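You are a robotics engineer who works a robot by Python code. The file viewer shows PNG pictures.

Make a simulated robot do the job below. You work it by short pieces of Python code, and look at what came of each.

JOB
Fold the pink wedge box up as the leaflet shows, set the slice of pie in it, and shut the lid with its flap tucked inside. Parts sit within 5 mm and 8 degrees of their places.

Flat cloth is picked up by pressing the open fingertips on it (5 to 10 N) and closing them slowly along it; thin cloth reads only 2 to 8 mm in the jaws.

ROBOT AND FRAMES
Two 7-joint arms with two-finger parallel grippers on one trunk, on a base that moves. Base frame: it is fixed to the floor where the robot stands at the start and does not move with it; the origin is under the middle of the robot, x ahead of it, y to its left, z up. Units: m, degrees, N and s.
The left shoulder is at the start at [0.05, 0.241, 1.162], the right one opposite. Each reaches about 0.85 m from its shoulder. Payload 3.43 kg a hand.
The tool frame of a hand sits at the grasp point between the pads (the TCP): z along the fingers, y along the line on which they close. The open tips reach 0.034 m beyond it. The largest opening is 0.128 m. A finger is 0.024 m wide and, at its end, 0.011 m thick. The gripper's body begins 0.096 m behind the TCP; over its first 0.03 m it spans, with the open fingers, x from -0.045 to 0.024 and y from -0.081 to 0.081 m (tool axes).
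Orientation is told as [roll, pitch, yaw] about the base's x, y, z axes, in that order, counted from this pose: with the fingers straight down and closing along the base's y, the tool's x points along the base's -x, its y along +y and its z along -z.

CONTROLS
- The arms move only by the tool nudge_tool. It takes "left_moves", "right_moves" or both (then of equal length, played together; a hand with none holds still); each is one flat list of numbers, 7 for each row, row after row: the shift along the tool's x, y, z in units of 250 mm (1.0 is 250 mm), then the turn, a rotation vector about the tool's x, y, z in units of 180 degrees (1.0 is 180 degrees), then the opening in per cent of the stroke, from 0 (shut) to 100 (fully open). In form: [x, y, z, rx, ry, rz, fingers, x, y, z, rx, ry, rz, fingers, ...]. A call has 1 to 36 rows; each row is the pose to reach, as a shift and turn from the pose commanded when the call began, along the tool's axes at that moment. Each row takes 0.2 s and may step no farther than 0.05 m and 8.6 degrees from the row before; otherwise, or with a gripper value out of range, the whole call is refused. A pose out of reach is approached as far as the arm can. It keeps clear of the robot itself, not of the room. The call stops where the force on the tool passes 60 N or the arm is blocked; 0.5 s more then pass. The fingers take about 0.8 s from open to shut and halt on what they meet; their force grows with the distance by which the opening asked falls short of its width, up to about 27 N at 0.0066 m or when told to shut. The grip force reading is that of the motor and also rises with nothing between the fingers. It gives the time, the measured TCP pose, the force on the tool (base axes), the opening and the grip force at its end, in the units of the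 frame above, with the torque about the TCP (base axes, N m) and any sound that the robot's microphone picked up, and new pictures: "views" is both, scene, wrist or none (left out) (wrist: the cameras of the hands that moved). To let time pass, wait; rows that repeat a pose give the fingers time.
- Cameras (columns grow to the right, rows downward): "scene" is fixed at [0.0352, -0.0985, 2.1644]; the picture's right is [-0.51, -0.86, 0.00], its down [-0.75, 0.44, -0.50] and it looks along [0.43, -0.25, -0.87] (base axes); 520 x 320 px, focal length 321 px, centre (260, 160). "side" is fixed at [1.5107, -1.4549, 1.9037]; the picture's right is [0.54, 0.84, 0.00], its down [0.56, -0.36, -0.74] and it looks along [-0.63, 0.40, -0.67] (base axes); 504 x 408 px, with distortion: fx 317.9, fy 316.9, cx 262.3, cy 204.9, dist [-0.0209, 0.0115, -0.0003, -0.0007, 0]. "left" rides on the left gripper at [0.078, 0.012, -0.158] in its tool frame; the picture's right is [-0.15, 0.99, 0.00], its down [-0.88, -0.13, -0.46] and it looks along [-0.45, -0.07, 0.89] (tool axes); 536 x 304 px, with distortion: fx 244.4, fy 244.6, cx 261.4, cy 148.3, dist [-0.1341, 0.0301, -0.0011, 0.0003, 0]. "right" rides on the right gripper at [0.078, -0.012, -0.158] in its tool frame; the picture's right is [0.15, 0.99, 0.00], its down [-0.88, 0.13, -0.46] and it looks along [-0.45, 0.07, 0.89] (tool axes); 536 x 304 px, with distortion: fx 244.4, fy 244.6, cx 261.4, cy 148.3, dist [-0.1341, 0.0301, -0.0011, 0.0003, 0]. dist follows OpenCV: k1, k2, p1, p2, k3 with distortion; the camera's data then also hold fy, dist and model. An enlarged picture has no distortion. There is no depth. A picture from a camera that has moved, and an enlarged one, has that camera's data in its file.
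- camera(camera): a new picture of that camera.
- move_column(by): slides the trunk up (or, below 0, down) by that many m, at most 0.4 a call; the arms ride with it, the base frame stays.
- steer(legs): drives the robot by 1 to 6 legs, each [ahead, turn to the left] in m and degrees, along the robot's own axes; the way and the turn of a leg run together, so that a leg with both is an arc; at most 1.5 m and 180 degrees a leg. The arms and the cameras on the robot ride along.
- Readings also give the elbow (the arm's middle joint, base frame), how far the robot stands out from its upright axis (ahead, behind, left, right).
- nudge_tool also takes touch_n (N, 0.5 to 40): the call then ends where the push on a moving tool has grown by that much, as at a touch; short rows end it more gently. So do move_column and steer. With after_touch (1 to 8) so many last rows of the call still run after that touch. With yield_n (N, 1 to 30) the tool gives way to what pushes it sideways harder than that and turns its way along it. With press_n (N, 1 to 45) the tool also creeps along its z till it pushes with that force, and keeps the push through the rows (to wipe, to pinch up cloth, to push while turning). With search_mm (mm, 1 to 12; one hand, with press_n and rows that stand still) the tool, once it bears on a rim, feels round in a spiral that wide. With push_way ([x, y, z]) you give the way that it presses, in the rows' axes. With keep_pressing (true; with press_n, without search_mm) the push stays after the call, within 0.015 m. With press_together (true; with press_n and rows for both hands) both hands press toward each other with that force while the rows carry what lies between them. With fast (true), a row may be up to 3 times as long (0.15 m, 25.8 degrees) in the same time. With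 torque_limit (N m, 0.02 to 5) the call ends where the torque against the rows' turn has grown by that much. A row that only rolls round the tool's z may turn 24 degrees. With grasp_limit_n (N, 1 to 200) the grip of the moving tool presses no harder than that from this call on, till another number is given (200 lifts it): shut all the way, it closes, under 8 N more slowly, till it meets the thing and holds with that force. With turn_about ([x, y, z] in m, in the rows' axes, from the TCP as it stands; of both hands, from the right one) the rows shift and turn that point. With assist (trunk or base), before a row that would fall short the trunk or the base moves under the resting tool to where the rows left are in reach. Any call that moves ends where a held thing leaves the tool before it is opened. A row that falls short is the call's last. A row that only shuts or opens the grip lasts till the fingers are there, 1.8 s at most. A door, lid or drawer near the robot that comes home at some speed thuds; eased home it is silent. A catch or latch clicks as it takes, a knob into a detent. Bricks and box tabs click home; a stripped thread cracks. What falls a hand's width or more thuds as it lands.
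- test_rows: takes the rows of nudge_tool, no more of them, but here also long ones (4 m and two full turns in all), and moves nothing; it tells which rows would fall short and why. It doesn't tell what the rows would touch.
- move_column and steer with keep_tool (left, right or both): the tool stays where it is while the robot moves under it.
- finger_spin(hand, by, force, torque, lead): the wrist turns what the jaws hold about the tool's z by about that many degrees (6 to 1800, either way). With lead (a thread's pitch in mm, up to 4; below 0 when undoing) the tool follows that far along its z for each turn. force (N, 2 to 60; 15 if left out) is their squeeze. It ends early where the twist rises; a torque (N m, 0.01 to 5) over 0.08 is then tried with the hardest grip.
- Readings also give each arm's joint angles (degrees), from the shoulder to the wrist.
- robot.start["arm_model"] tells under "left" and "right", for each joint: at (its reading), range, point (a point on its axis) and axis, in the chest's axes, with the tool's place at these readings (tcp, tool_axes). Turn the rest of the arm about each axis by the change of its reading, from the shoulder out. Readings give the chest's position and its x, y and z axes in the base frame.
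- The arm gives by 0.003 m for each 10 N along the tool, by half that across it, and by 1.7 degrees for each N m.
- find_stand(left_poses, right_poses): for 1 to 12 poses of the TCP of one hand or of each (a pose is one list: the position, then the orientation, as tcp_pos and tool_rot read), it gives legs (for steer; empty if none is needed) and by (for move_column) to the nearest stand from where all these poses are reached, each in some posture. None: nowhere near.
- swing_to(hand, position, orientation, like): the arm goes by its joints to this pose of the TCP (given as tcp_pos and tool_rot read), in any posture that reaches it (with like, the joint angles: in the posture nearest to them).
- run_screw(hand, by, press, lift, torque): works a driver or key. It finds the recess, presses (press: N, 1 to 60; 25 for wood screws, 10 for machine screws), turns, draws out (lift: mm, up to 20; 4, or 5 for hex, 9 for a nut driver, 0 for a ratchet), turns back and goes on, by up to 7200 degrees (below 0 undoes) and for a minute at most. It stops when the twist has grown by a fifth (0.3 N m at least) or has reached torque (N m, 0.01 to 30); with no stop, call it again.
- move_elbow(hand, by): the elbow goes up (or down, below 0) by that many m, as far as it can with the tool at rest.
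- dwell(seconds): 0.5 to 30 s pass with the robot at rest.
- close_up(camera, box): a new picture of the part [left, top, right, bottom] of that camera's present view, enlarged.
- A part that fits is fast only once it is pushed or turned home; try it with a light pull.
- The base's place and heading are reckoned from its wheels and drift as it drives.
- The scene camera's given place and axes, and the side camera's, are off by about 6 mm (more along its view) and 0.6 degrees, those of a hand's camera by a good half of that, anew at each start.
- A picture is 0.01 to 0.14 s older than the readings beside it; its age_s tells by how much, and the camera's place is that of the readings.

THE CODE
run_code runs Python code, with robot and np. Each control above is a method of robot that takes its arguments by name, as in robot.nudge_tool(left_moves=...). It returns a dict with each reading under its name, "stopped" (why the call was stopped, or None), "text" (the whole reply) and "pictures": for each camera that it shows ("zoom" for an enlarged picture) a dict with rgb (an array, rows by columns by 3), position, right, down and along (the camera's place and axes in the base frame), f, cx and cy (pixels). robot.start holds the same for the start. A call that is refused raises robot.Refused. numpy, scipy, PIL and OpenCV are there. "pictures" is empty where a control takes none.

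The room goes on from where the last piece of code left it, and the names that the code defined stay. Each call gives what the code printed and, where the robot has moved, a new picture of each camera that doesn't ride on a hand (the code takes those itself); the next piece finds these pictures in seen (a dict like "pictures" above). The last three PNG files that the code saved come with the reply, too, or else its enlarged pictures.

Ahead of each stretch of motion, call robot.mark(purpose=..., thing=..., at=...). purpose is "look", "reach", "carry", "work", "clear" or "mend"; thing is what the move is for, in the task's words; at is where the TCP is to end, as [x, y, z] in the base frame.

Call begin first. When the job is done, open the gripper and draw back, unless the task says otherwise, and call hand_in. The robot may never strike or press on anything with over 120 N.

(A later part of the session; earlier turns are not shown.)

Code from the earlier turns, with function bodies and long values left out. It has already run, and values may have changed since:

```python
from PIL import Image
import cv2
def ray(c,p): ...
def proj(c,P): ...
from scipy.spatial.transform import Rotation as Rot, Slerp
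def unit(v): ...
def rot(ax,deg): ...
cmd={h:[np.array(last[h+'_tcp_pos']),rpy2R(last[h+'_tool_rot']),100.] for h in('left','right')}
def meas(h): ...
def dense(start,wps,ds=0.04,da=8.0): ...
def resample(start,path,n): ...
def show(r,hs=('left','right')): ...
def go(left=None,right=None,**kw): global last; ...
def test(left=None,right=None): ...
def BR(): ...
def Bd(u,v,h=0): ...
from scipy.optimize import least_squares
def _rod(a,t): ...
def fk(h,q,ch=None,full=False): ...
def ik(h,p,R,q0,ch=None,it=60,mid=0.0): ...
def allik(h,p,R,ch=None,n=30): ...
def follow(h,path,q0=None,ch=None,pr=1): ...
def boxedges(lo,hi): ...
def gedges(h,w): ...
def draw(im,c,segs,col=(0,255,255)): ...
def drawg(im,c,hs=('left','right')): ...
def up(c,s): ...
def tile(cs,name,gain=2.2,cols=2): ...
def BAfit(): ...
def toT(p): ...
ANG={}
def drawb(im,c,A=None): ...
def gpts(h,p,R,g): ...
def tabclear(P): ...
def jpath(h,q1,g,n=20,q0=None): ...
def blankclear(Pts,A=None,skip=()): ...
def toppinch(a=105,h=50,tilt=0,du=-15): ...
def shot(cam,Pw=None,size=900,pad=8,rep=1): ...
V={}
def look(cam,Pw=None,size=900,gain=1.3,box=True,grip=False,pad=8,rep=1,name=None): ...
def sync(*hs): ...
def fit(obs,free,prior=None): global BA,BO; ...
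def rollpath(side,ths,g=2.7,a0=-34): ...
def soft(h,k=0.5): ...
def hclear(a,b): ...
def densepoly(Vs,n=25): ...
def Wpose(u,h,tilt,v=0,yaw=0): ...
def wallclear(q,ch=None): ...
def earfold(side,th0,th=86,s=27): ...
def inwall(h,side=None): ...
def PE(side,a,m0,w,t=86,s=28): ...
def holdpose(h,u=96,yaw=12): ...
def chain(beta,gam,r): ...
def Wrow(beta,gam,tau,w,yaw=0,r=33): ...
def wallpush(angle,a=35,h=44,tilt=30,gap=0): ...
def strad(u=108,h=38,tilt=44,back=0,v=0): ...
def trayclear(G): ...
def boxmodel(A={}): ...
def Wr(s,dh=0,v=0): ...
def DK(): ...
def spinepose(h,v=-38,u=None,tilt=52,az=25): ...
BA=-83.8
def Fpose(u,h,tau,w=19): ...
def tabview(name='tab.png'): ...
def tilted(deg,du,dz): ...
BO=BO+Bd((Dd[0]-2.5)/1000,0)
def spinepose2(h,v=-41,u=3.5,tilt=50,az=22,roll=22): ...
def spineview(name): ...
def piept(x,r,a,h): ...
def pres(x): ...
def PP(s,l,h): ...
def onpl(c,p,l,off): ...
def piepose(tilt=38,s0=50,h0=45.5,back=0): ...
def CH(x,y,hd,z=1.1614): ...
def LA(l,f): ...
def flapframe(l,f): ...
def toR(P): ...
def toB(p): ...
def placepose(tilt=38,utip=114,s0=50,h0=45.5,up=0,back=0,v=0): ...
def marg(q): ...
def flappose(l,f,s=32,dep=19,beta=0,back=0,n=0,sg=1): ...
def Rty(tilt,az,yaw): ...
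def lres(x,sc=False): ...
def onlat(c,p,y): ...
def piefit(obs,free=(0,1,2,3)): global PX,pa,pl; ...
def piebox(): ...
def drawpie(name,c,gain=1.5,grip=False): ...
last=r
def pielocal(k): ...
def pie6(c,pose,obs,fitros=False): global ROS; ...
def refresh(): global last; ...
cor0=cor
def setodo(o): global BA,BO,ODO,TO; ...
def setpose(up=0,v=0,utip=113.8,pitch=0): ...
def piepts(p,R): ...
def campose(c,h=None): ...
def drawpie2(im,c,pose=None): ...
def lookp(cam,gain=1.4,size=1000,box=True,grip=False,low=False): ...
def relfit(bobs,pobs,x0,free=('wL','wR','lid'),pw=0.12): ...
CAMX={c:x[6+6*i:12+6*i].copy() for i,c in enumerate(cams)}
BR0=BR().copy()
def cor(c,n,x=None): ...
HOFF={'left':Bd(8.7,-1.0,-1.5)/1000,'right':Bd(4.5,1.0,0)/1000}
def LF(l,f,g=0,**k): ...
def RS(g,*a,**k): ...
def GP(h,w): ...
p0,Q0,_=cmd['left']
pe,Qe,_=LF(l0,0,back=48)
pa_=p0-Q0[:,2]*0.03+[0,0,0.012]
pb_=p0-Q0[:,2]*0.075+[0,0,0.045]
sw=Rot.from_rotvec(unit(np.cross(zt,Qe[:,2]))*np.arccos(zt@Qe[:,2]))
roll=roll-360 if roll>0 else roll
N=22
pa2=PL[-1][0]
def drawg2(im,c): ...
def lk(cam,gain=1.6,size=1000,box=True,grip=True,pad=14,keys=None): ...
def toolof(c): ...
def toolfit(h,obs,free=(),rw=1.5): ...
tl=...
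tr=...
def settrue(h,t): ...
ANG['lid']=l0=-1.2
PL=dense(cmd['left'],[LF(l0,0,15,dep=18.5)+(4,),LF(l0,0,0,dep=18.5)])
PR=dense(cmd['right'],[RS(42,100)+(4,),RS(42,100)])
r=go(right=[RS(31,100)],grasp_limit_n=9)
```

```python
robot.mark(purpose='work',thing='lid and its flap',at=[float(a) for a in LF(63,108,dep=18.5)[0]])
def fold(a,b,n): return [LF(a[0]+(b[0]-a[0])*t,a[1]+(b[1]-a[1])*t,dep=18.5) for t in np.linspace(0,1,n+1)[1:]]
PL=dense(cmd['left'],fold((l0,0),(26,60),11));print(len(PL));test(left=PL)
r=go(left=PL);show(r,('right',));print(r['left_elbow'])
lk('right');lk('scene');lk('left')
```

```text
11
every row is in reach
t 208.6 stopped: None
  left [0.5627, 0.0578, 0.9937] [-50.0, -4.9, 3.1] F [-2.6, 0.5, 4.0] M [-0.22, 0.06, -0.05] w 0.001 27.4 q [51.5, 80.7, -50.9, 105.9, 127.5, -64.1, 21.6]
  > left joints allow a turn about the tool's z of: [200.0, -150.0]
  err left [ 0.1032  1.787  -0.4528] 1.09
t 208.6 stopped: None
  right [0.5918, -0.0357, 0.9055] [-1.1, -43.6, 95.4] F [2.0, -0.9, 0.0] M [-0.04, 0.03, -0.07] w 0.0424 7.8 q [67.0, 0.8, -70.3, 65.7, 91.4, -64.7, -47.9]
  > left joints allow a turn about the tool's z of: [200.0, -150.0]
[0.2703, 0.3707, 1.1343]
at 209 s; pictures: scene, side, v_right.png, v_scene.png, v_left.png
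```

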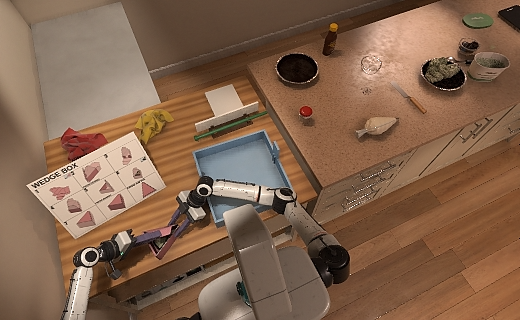

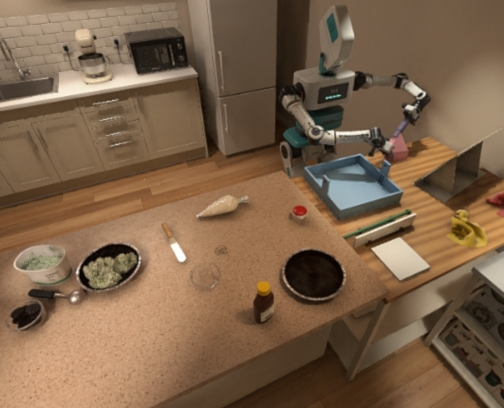

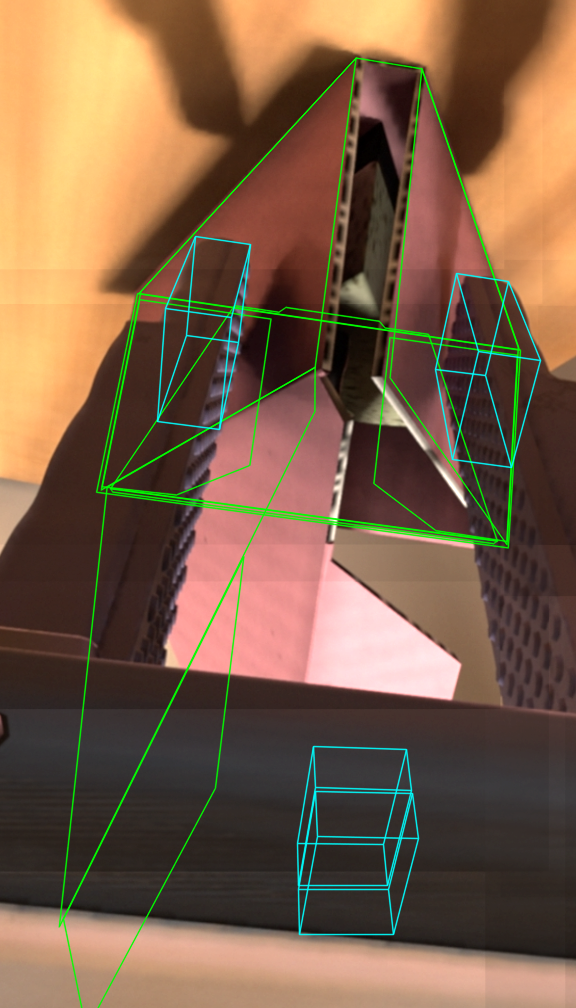

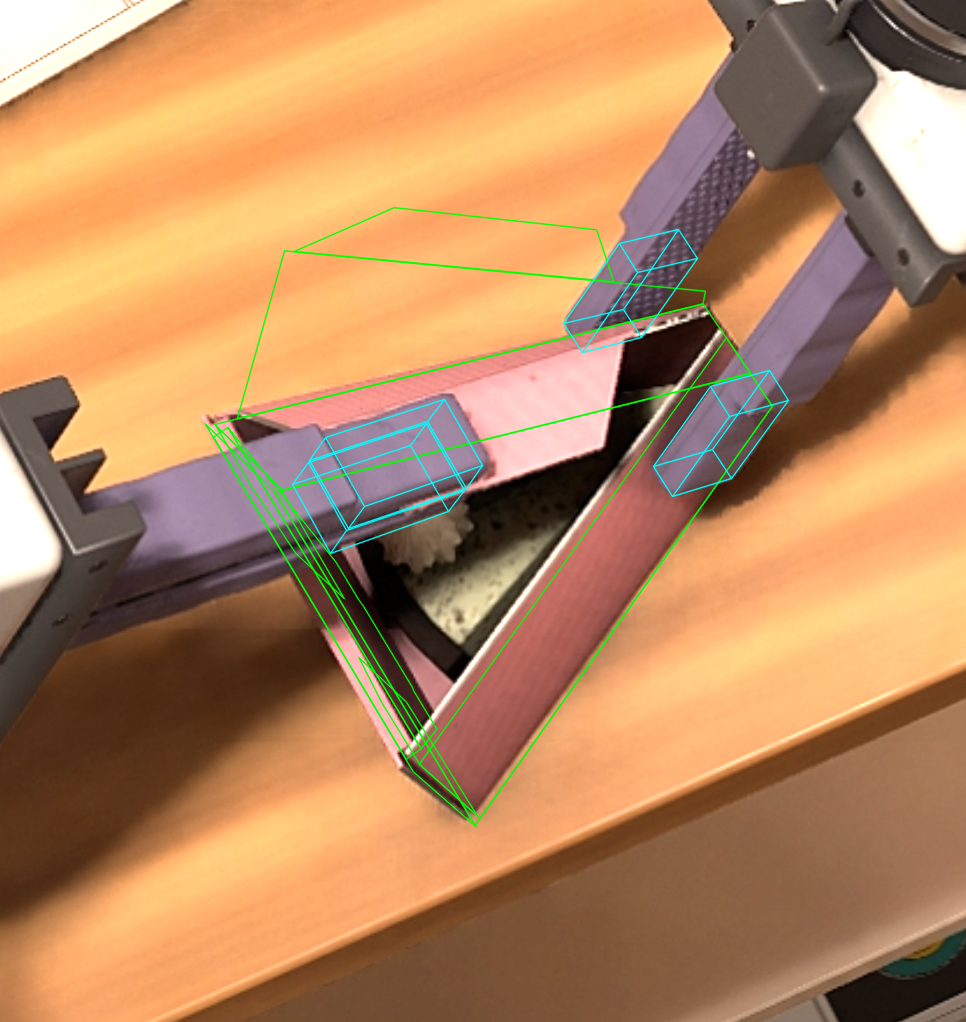

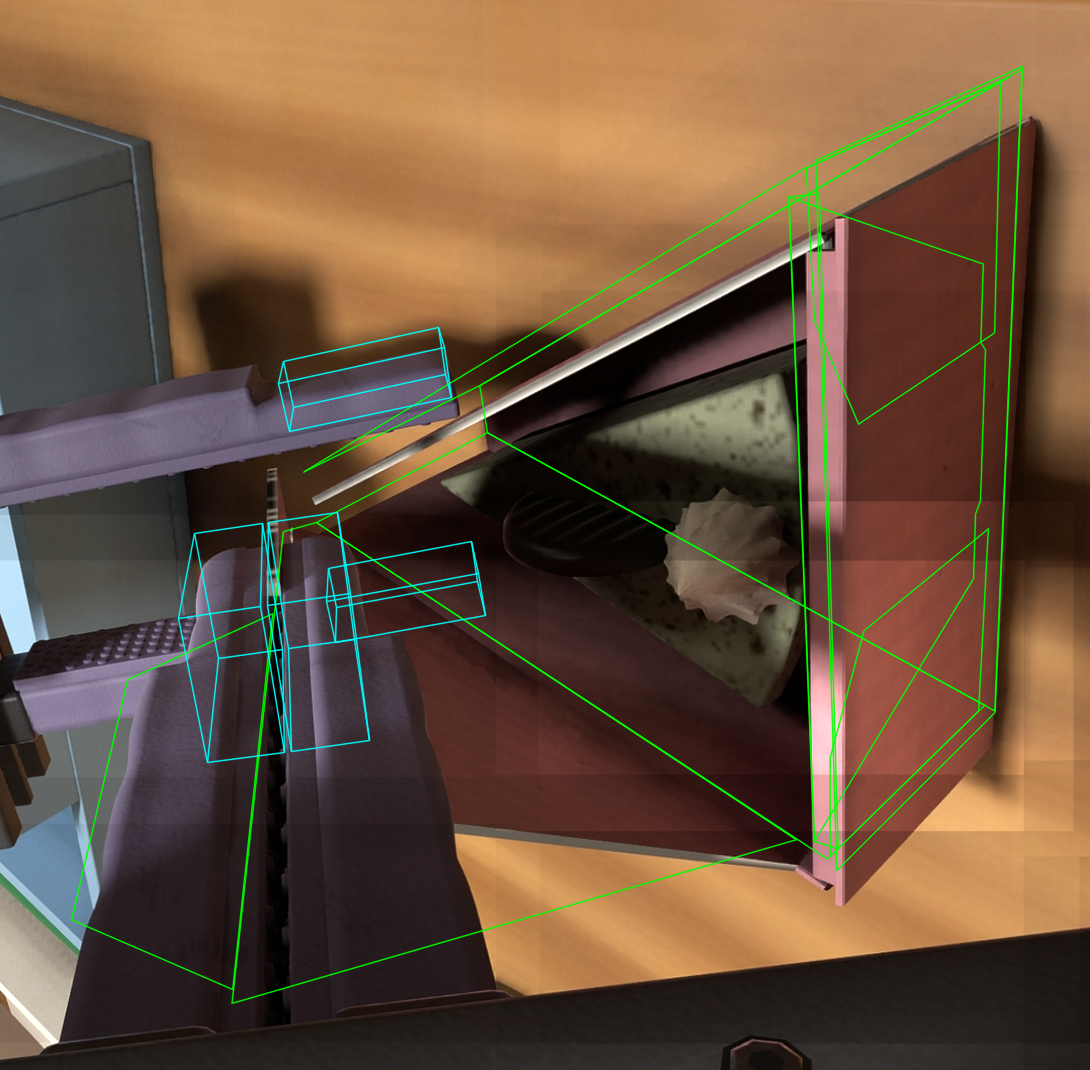

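```python
CAMX['left']=np.r_[BR0.T@HOFF['left']*1000,0,0,0]
ANG.update(lid=26,flap=60,wR=92,wL=91)
HOFF['left']=HOFF['left']+np.array([-0.0007,0.0005,0.0015])
PL=dense(cmd['left'],fold((26,60),(48,113),10));print(len(PL));test(left=PL);follow('left',PL,pr=3)
r=go(left=PL);show(r,('right',));print(r['left_elbow'])
ANG.update(lid=47,flap=113)
lk('right');lk('scene');lk('left')
```

```text
10
every row is in reach
0 [ 49.  83. -50. 109. 129. -60.  14.] err 0.0000 elbow [0.26 0.38 1.14]
3 [ 43.  89. -51. 112. 135. -51. -15.] err 0.0000 elbow [0.24 0.38 1.16]
6 [ 40.  93. -55. 114. 144. -43. -46.] err 0.0000 elbow [0.22 0.38 1.17]
9 [ 41.  95. -63. 114. 155. -38. -80.] err 0.0000 elbow [0.21 0.39 1.18]
t 211.3 stopped: None
  left [0.5447, 0.0752, 0.9549] [-14.4, -61.9, -53.4] F [0.4, -1.8, 1.9] M [-0.54, -0.06, -0.12] w 0.001 27.5 q [39.5, 94.6, -61.8, 113.1, 157.6, -38.6, -83.9]
  > left joints allow a turn about the tool's z of: [90.0, -260.0]
  err left [ 1.5551  0.2483 -0.82  ] 1.42
t 211.3 stopped: None
  right [0.5914, -0.0351, 0.9057] [-1.4, -43.7, 95.5] F [-0.9, 2.0, -0.2] M [-0.02, 0.03, 0.04] w 0.042 7.6 q [67.0, 0.7, -70.2, 65.7, 91.5, -64.7, -48.1]
  > left joints allow a turn about the tool's z of: [90.0, -260.0]
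[0.2161, 0.3835, 1.174]
at 211 s; pictures: scene, side, v_right.png, v_scene.png, v_left.png
```

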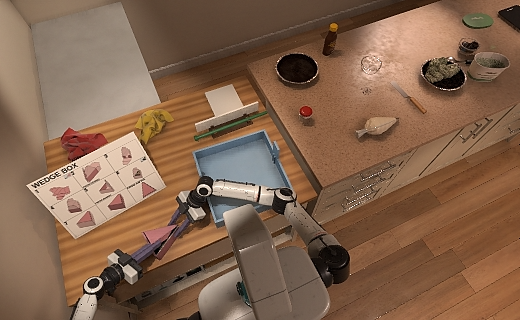

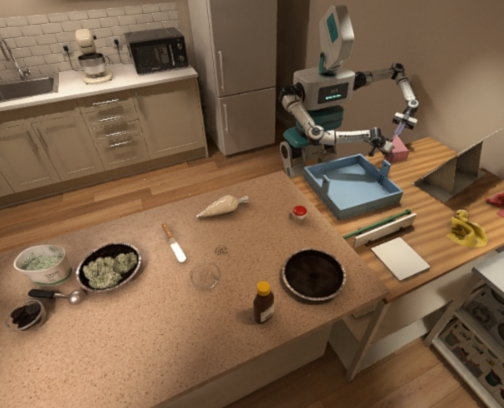

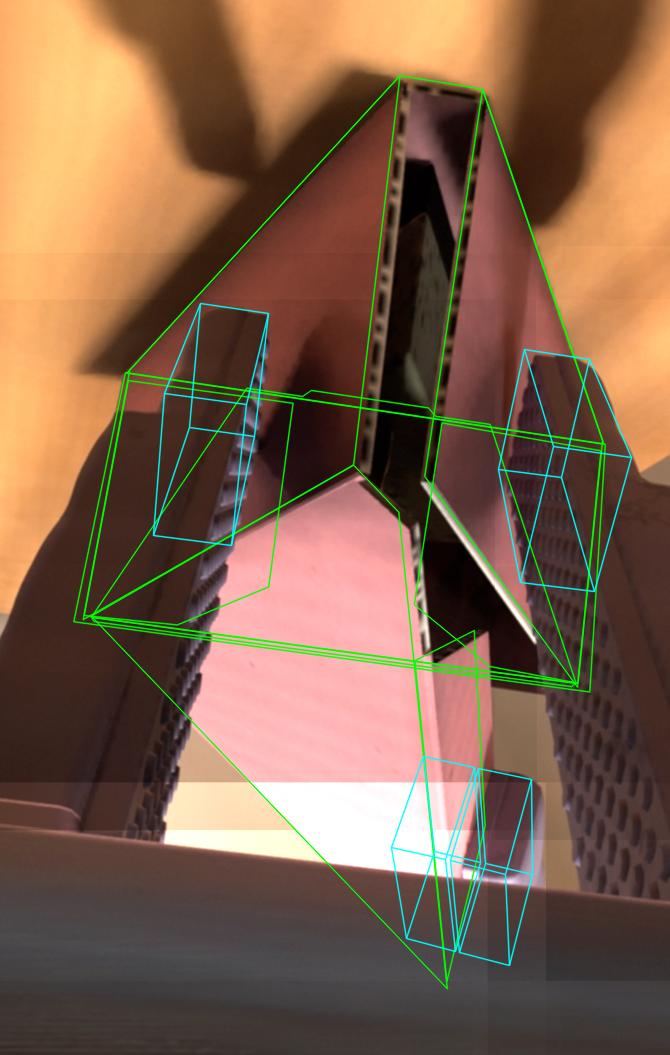

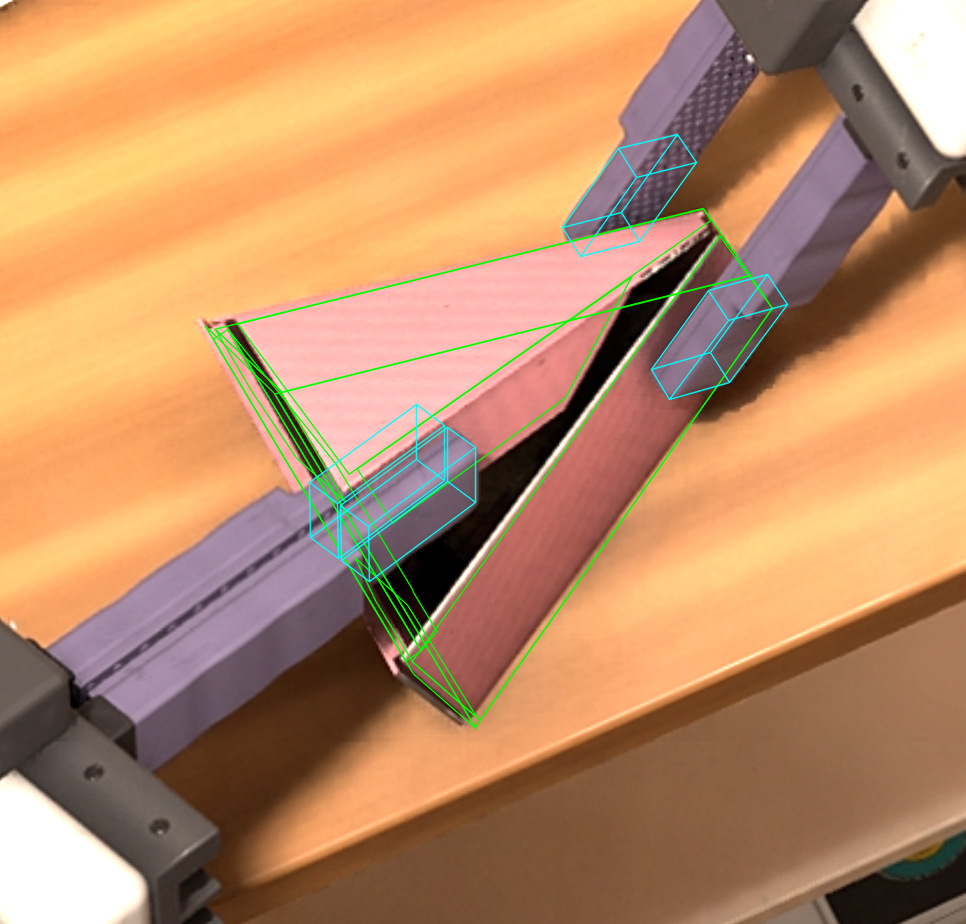

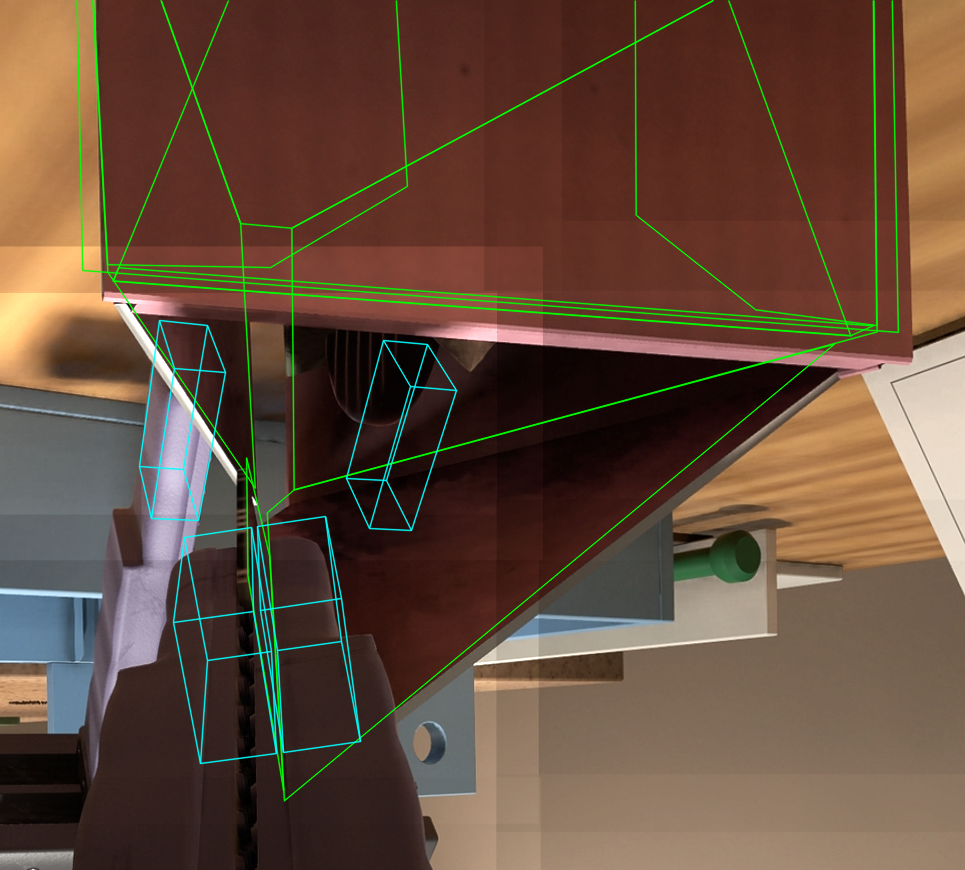

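```python
def fit2(obs,free,cw={'left':0.05,'right':0.6,'scene':2.0}):
    global BO,BA
    B0,A0,G0=BO.copy(),BA,dict(ANG);cams=sorted({o[0] for o in obs});nf=len(free)
    def setx(x):
        global BO,BA
        BO=B0.copy();BA=A0
        for k,v in zip(free,x):
            if k in('x','y','z'): BO['xyz'.index(k)]+=v/1000
            elif k=='yaw': BA=A0+v
            else: ANG[k]=G0.get(k,0)+v
    def res(x):
        setx(x);M=boxmodel(ANG);r=[]
        for cn,pn,i,p in obs:
            c=V[cn];j=cams.index(cn);W=M[pn][i]+x[nf+3*j:nf+3*j+3]/1000;r+=list((proj(c,W)[0]-p)*((W-c['position'])@c['along'])/c['f']*1000)
        res.n=len(r);return np.r_[r,x[:nf]*.01,x[nf:]*np.repeat([cw.get(c,.5) for c in cams],3)]
    s=least_squares(res,np.zeros(nf+3*len(cams)));setx(s.x);o={c:s.x[nf+3*j:nf+3*j+3] for j,c in enumerate(cams)}
    print('dBO',((BO-B0)*1000).round(1),'dBA %.1f'%(BA-A0),{k:round(float(ANG[k]),1) for k in free if k in ANG},{k:v.round(1) for k,v in o.items()},'\nres',s.fun[:res.n].round(1));return o
def vsR(P,A=None):   # along, inside, above the right wall's top
    W=boxmodel(A or ANG)['wR'];e1=unit(W[2]-W[3]);e3=unit(W[3]-W[0]);e3=unit(e3-e1*(e1@e3));return ((np.atleast_2d(P)-W[3])@np.stack([e1,np.cross(e3,e1),e3],1)*1000).round(1)
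ob=[('scene',)+o for o in[('wR',1,(772,306)),('wR',2,(716,234)),('wR',3,(402,660)),('wR',0,(466,716)),('back',2,(201,319)),('lid',0,(234,319)),('lid',1,(703,211)),('lid',3,(345,489)),('flap',3,(632,287)),('flap',2,(567,407))]]\
 +[('right',)+o for o in[('wL',1,(404,81)),('wR',1,(482,93)),('wR',2,(424,483)),('wL',2,(363,474)),('lid',2,(415,523)),('flap',3,(431,660)),('flap',2,(488,631))]]\
 +[('left',)+o for o in[('back',1,(103,296)),('back',2,(912,360)),('wR',3,(120,305)),('lid',0,(835,374)),('wR',2,(256,503)),('flap',2,(243,473)),('wL',2,(288,499))]]
o=fit2(ob,['x','y','yaw','pitch','roll','lift','wL','wR','lid','flap'])
print(vsR(boxmodel(ANG)['flap']),toB(boxmodel(ANG)['base']).round(1))
pt,Rt=toolof(V['left']);pt=pt-o['left']/1000;oo,c_,d_=flapframe(ANG['lid'],ANG['flap']);Fm=np.stack([d_,np.cross(c_,d_),c_],1)
print('tip in flap frame',(Fm.T@(pt+Rt[:,2]*.034-oo)*1000).round(1),np.degrees(Rot.from_matrix(Fm.T@Rt).as_rotvec()).round(1))
```

```text
dBO [1.9 0.8 0. ] dBA -0.9 {'pitch': 0.2, 'roll': 0.2, 'lift': 2.1, 'wL': 92.5, 'wR': 92.0, 'lid': 47.6, 'flap': 110.7} {'left': array([0.4, 0.4, 2.3]), 'right': array([-0.1, -0.4, -0.6]), 'scene': array([0. , 0. , 0.1])} 
res [-0.9  0.7  0.4  0.4  0.1 -0.7  1.   0.1  0.1 -0.6  0.1  0.6 -0.2  0.7  0.4 -0.3 -0.5 -0.7 -0.4 -0.3 -0.5 -0.   0.2  0.3  0.5 -0.1  0.5  0.  -0.2
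 -0.4 -0.3  0.6 -0.2 -0.2 -0.2  0.4 -0.5  0.5  0.8 -0.5  0.6 -0.4 -0.1 -0.1 -0.9 -1.   0.3  1.1]
[[ 26.3  13.   66.1]
 [ 22.7   9.5  33.9]
 [ 78.2   3.8   5.1]
 [113.5   3.9  19.7]] [[ -2.1 -61.9   1.9]
 [130.   -6.5   1.5]
 [130.    6.5   1.6]
 [ -2.1  61.9   2.3]]
tip in flap frame [18.1  1.5 32.4] [ 0.1 -0.7  1.7]
at 211 s; pictures: none, as the robot has not moved
```

```python
def FT(A):
    F=boxmodel(A)['flap'];c=unit(F[3]-F[0]);d=F[1]-F[0];d=unit(d-c*(d@c));return F[0],np.stack([d,np.cross(c,d),c],1)
o0,F0=FT(ANG);REL=(F0.T@(pt-o0),F0.T@Rt);HOFF['left']=cmd['left'][0]-pt;cmd['left'][1]=Rt
def LG(A,g=0):
    o1,F1=FT(A);return (o1+F1@REL[0]+HOFF['left'],F1@REL[1],g)
for l in(52,56,60,61,62,63,64):
    for f in(111,106):
        A1={**ANG,'lid':l,'flap':f};G=GP('left',LG(A1,1));print(l,f,vsR(boxmodel(A1)['flap'][[2,1]]).tolist(),blankclear(G,A1,skip=('flap','lid')),blankclear(GP('left',LG(A1,6)),A1,skip=('flap','lid')),blankclear(G,A1,skip=('flap','wR','back','sp','eR','inn')))
AP=[{**ANG,'lid':l,'flap':f,'lift':z} for l,f,z in((50,112,1.9),(53,112,1.6),(56,111,1.4),(59,110,1.2),(61,109,1.2))]
PL=dense(cmd['left'],[LG(a) for a in AP]);q=follow('left',PL);print(wallclear(q));test(left=PL)
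pb,Qb,_=PL[-1];follow('left',[(pb-Qb[:,2]*d,Qb,5) for d in(.02,.04,.06)],q)
```

```text
52 111 [[78.0, 4.0, 1.2], [21.1, 8.3, 27.2]] (18.9, 'wR') (18.9, 'wR') (1.0, 'lid')
52 106 [[77.9, 1.4, 1.4], [21.0, 5.6, 27.5]] (19.3, 'wR') (19.3, 'wR') (2.2, 'lid')
56 111 [[78.0, 4.1, -2.3], [19.9, 7.3, 21.1]] (13.2, 'wR') (13.3, 'wR') (1.0, 'lid')
56 106 [[77.9, 1.5, -2.2], [19.8, 4.7, 21.2]] (13.7, 'wR') (13.7, 'wR') (2.2, 'lid')
60 111 [[78.3, 4.5, -5.7], [19.0, 6.7, 14.8]] (7.6, 'wR') (7.6, 'wR') (1.0, 'lid')
60 106 [[78.1, 1.9, -5.7], [18.9, 4.0, 14.8]] (8.1, 'wR') (8.1, 'wR') (2.2, 'lid')
61 111 [[78.3, 4.6, -6.6], [18.8, 6.6, 13.3]] (6.2, 'wR') (6.2, 'wR') (1.0, 'lid')
61 106 [[78.2, 2.0, -6.6], [18.7, 3.9, 13.2]] (6.7, 'wR') (6.7, 'wR') (2.2, 'lid')
62 111 [[78.4, 4.7, -7.4], [18.7, 6.5, 11.7]] (4.8, 'wR') (4.8, 'wR') (1.0, 'lid')
62 106 [[78.3, 2.1, -7.5], [18.6, 3.8, 11.6]] (5.3, 'wR') (5.2, 'wR') (2.2, 'lid')
63 111 [[78.5, 4.8, -8.3], [18.5, 6.4, 10.1]] (3.3, 'wR') (3.4, 'wR') (1.0, 'lid')
63 106 [[78.4, 2.2, -8.4], [18.4, 3.7, 10.0]] (3.9, 'wR') (3.8, 'wR') (2.2, 'lid')
64 111 [[78.6, 4.9, -9.1], [18.4, 6.3, 8.5]] (1.9, 'wR') (2.0, 'wR') (1.0, 'lid')
64 106 [[78.5, 2.3, -9.3], [18.3, 3.7, 8.4]] (2.6, 'wR') (2.4, 'wR') (2.2, 'lid')
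0 [ 41.  95. -65. 114. 162. -37. -92.] err 0.0000 elbow [0.21 0.39 1.18]
1 [ 68.  95. -93. 114. 163. -36. -97.] err 0.0000 elbow [0.21 0.39 1.17]
2 [  96.   96. -122.  114.  163.  -36. -100.] err 0.0000 elbow [0.2  0.39 1.15]
3 [ 114.   98. -140.  113.  163.  -37. -104.] err 0.0000 elbow [0.19 0.39 1.14]
4 [ 119.  100. -146.  113.  163.  -37. -105.] err 0.0014 elbow [0.19 0.39 1.13]
95
every row is in reach
0 [ 117.  103. -141.  113.  159.  -41. -102.] err 0.0001 elbow [0.17 0.38 1.12]
1 [ 115.  107. -137.  112.  156.  -45.  -99.] err 0.0001 elbow [0.15 0.38 1.12]
2 [ 114.  110. -133.  111.  154.  -50.  -97.] err 0.0000 elbow [0.13 0.38 1.11]
at 211 s; pictures: scene, side
```

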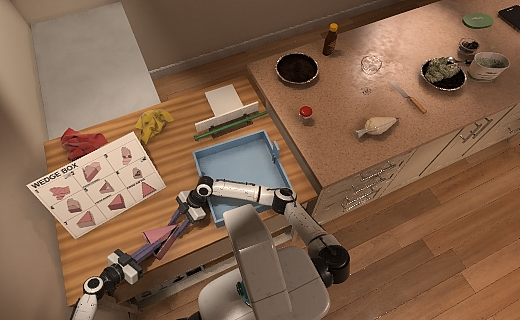

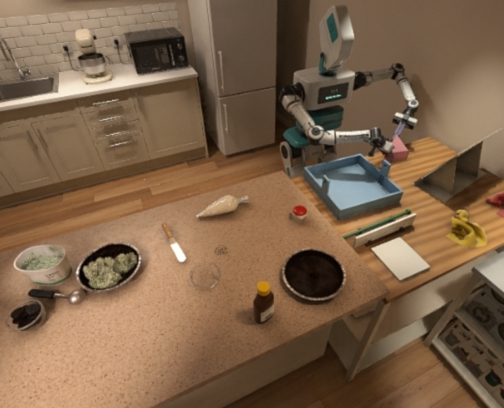

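```python
PL=resample(cmd['left'],PL,8)
r=go(left=PL,touch_n=9);show(r,('right',));print(r['left_elbow'])
ANG.update(AP[-1])
lk('right',gain=2.0);lk('scene');lk('left',gain=2.0)
```

```text
t 213.3 stopped: None
  left [0.5342, 0.0801, 0.9326] [5.1, -70.6, -70.5] F [-1.0, 0.2, 0.6] M [-0.01, 0.03, -0.04] w 0.001 26.3 q [114.7, 98.8, -142.0, 113.3, 163.8, -36.4, -105.5]
  > left joints allow a turn about the tool's z of: [70.0, -270.0]
  err left [ 0.2738  2.3289 -0.7836] 1.07
t 213.3 stopped: None
  right [0.5921, -0.0359, 0.9057] [-1.4, -43.7, 95.5] F [0.3, 0.0, 0.4] M [0.02, 0.02, 0.01] w 0.0406 4.2 q [67.1, 0.8, -70.1, 65.8, 91.5, -64.8, -48.0]
  > left joints allow a turn about the tool's z of: [70.0, -270.0]
[0.1889, 0.3861, 1.1336]
at 213 s; pictures: scene, side, v_right.png, v_scene.png, v_left.png
```

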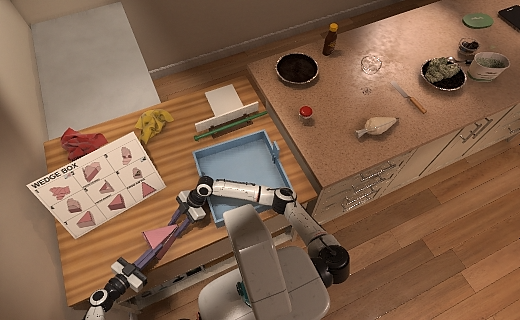

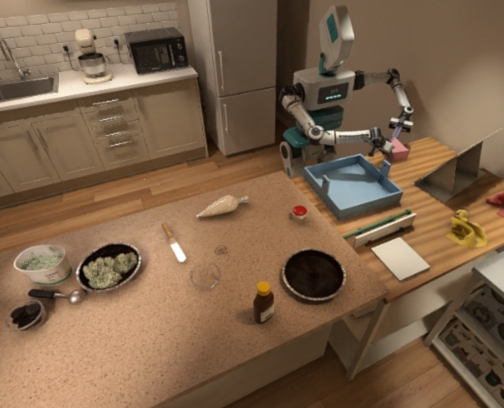

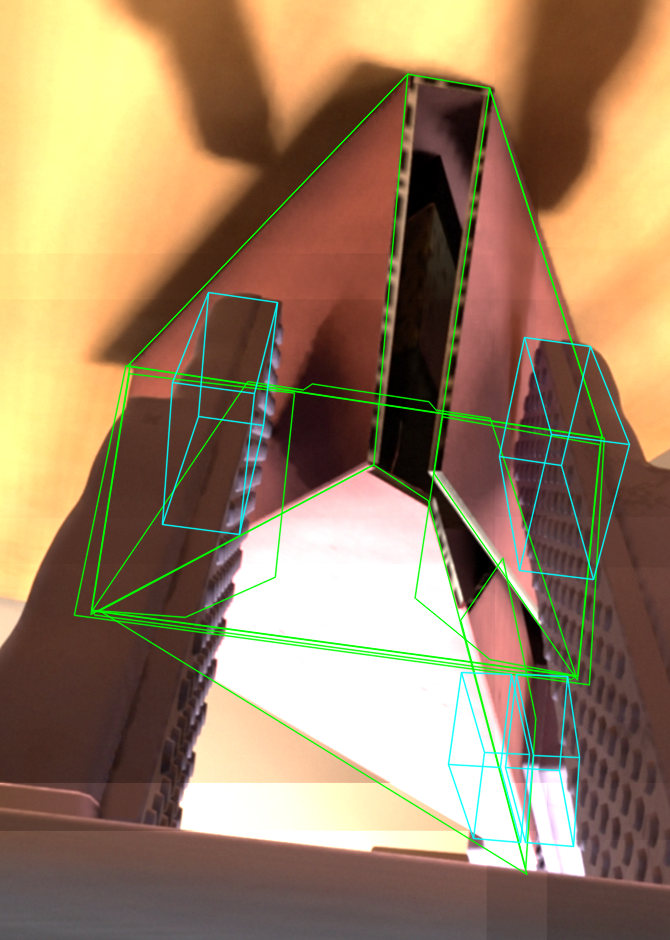

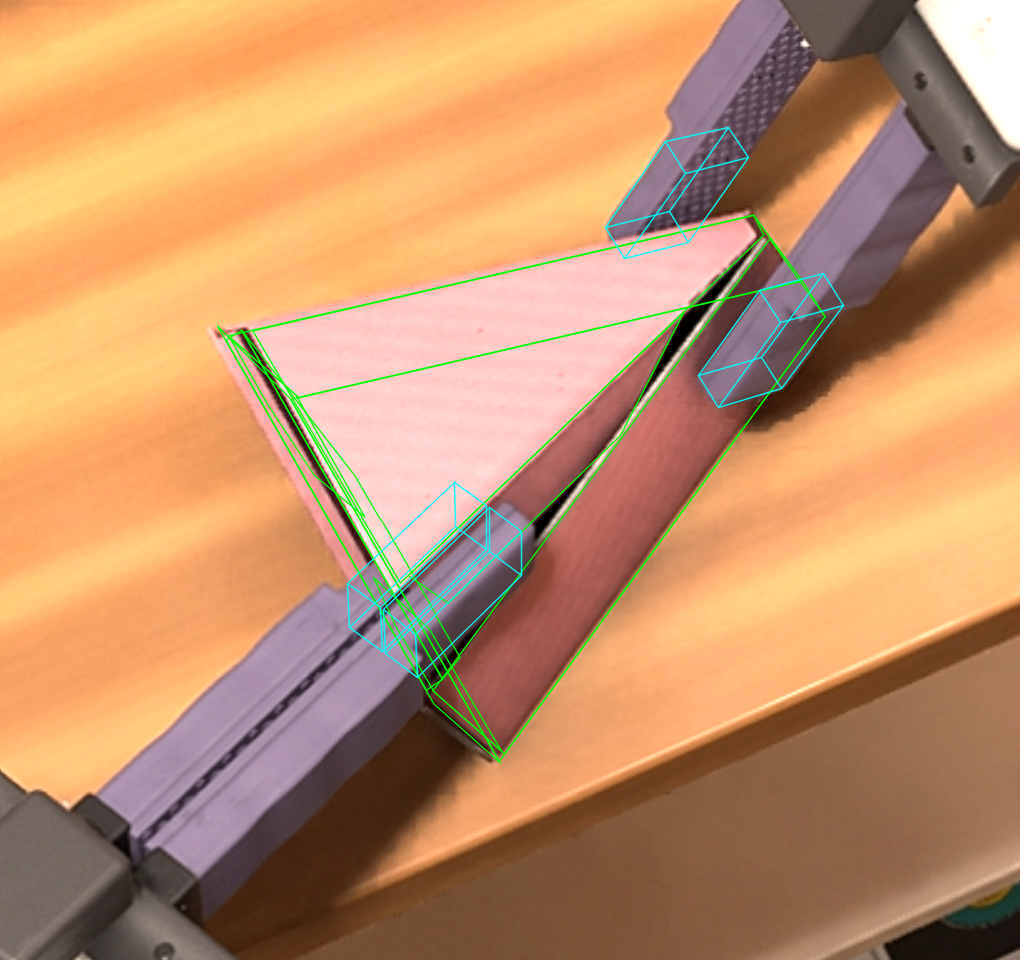

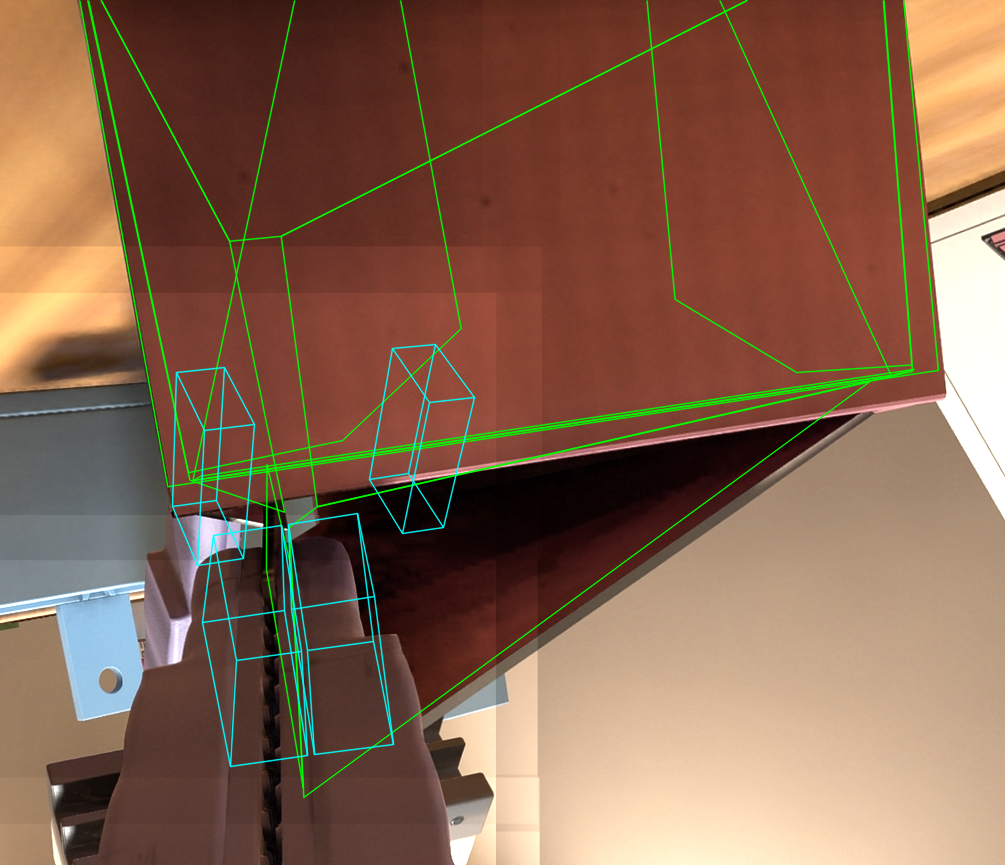

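```python
lk('scene',box=False,grip=False);import shutil;shutil.copy('v_scene.png','before.png')
def lidpt(a,d,A=None,n=0):   # a along the hinge from its rear end, d out from the hinge, n above the lid (mm)
    L=boxmodel(A or ANG)['lid'];e1=unit(L[1]-L[0]);e2=L[3]-L[0];e2=unit(e2-e1*(e1@e2));e3=np.cross(e2,e1);return L[0]+(a*e1+d*e2+n*e3)/1000
Qr=cmd['right'][1];CP=np.array([0.011,0.009*np.sign(Qr[:,1]@Bd(0,-1,0)),0.034])
def RP(A=None,up=0,a=74,d=50,g=0): return (lidpt(a,d,A,0.75)+[0,0,up/1000]-Qr@CP+HOFF['right'],Qr,g)
print(toB(lidpt(74,50)),toB(lidpt(74,50,{**ANG,'lid':90,'wL':90})),toB(boxmodel(ANG)['lid']).round())
p0=cmd['right'][0]
PR=[(p0,Qr,40),(p0+Bd(10,0,12)/1000,Qr,40),(p0+Bd(15,0,34)/1000,Qr,40),(p0+Bd(6,-2,56)/1000,Qr,28),(p0+Bd(-16,-4,68)/1000,Qr,12),(RP(up=16)[0]+Bd(8,0,0)/1000,Qr,0),RP(up=12)]
print([blankclear(GP('right',w)) for w in PR],[toB(w[0]).round() for w in PR],hclear(GP('right',RP()),GP('left',cmd['left'])),blankclear(GP('right',RP())))
```

```text
[ 56.3323 -14.4636  87.6982] [ 55.2812 -16.6307  65.4019] [[  5.  55.  66.]
 [129.   4.  65.]
 [128.  -4.  69.]
 [ 11. -48. 112.]]
[(4.4, 'wL'), (8.8, 'wL'), (13.0, 'lid'), (14.3, 'lid'), (15.0, 'lid'), (15.2, 'lid'), (10.2, 'lid')] [array([130.,   1.,  63.]), array([140.,   1.,  75.]), array([145.,   1.,  97.]), array([136.,  -1., 119.]), array([114.,  -3., 131.]), array([ 86.,  -4., 137.]), array([ 78.,  -4., 133.])] 14 (0.2, 'lid')
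at 213 s; pictures: v_scene.png, before.png
```

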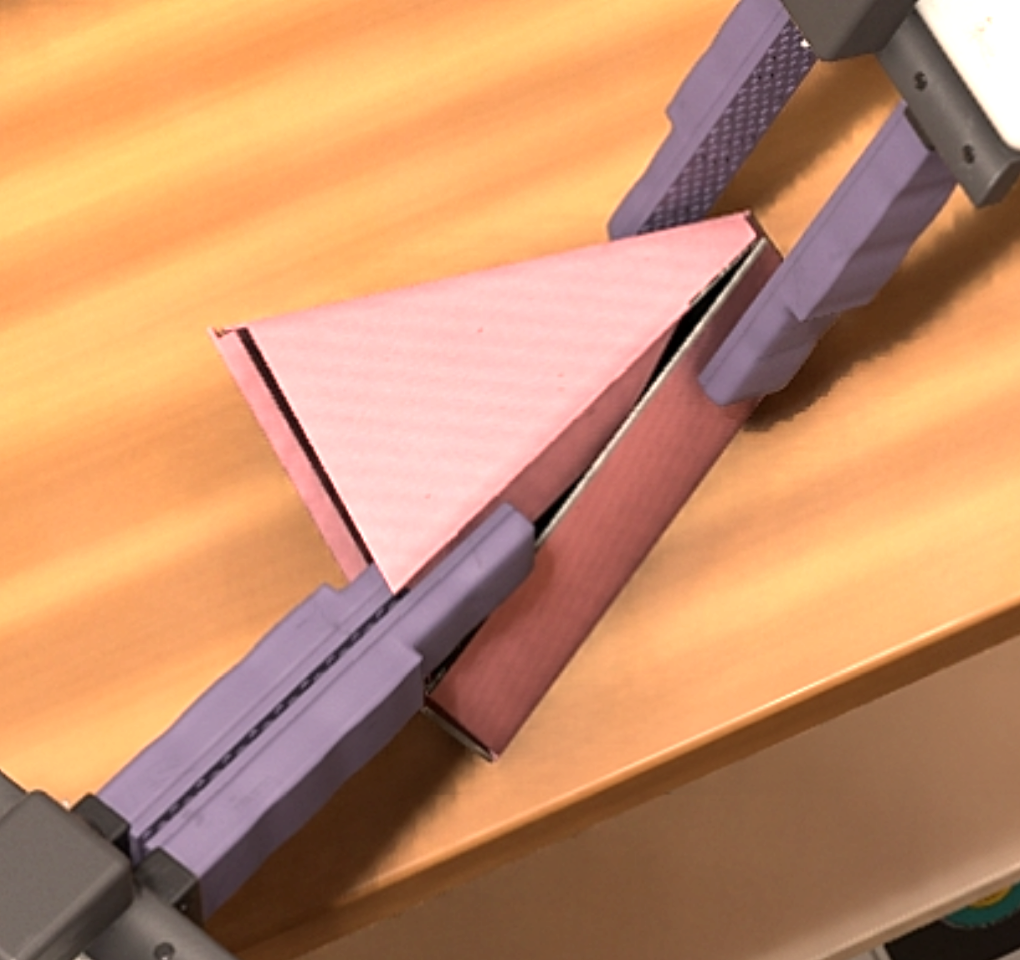

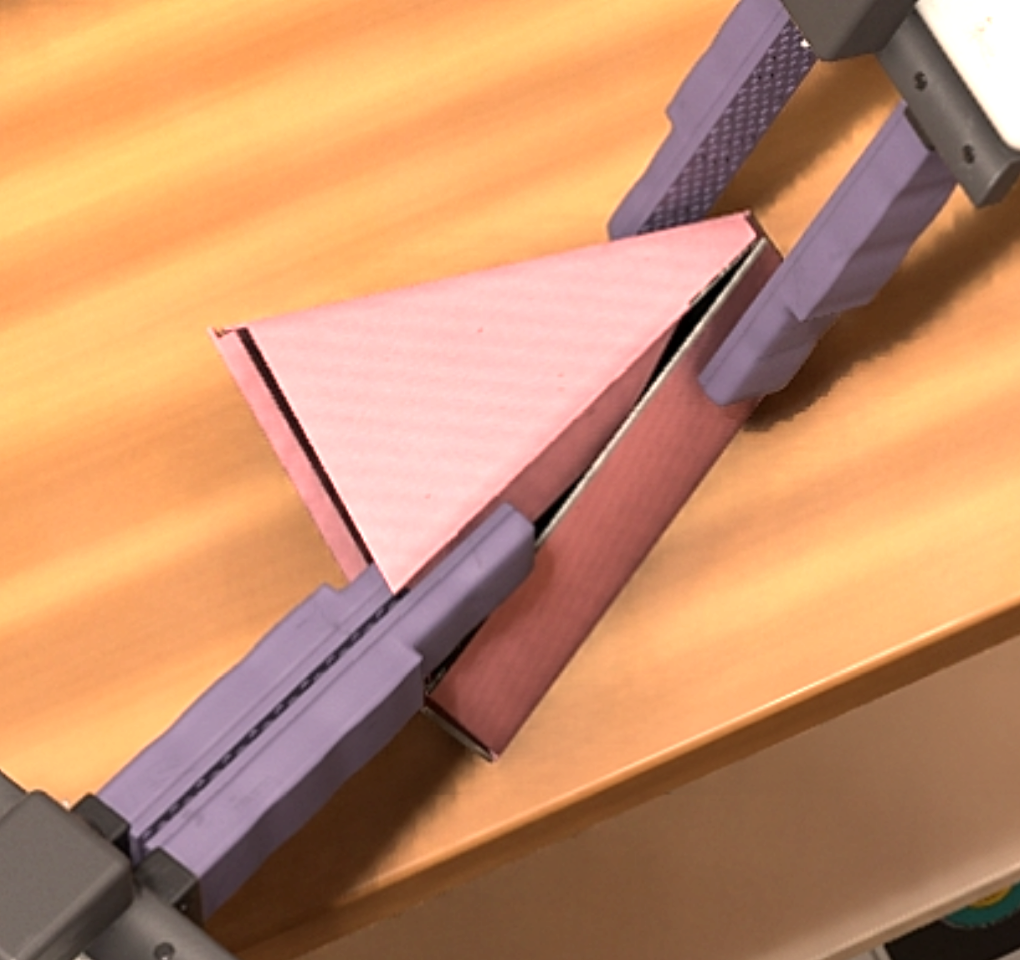

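```python
robot.mark(purpose='reach',thing='lid',at=[float(a) for a in RP()[0]])
r=go(right=PR,grasp_limit_n=200);show(r,('left',))
lk('right',gain=1.5);lk('scene');lk('left',gain=2.0)
```

```text
t 215.3 stopped: None
  right [0.5805, 0.019, 0.9748] [-1.1, -43.5, 95.3] F [0.1, 0.1, 0.0] M [-0.02, 0.0, -0.05] w 0.0 19.6 q [74.4, -7.0, -69.0, 63.0, 91.6, -67.3, -40.0]
  > right joints allow a turn about the tool's z of: [210.0, -130.0]
  err right [-1.904   2.2453  1.0308] 1.21
t 215.3 stopped: None
  left [0.5343, 0.0797, 0.9327] [5.1, -70.6, -70.7] F [-0.4, -0.6, -0.4] M [-0.05, 0.06, 0.0] w 0.001 27.1 q [114.6, 98.6, -142.2, 113.2, 164.2, -36.2, -106.0]
  > right joints allow a turn about the tool's z of: [210.0, -130.0]
at 215 s; pictures: scene, side, v_right.png, v_scene.png, v_left.png
```

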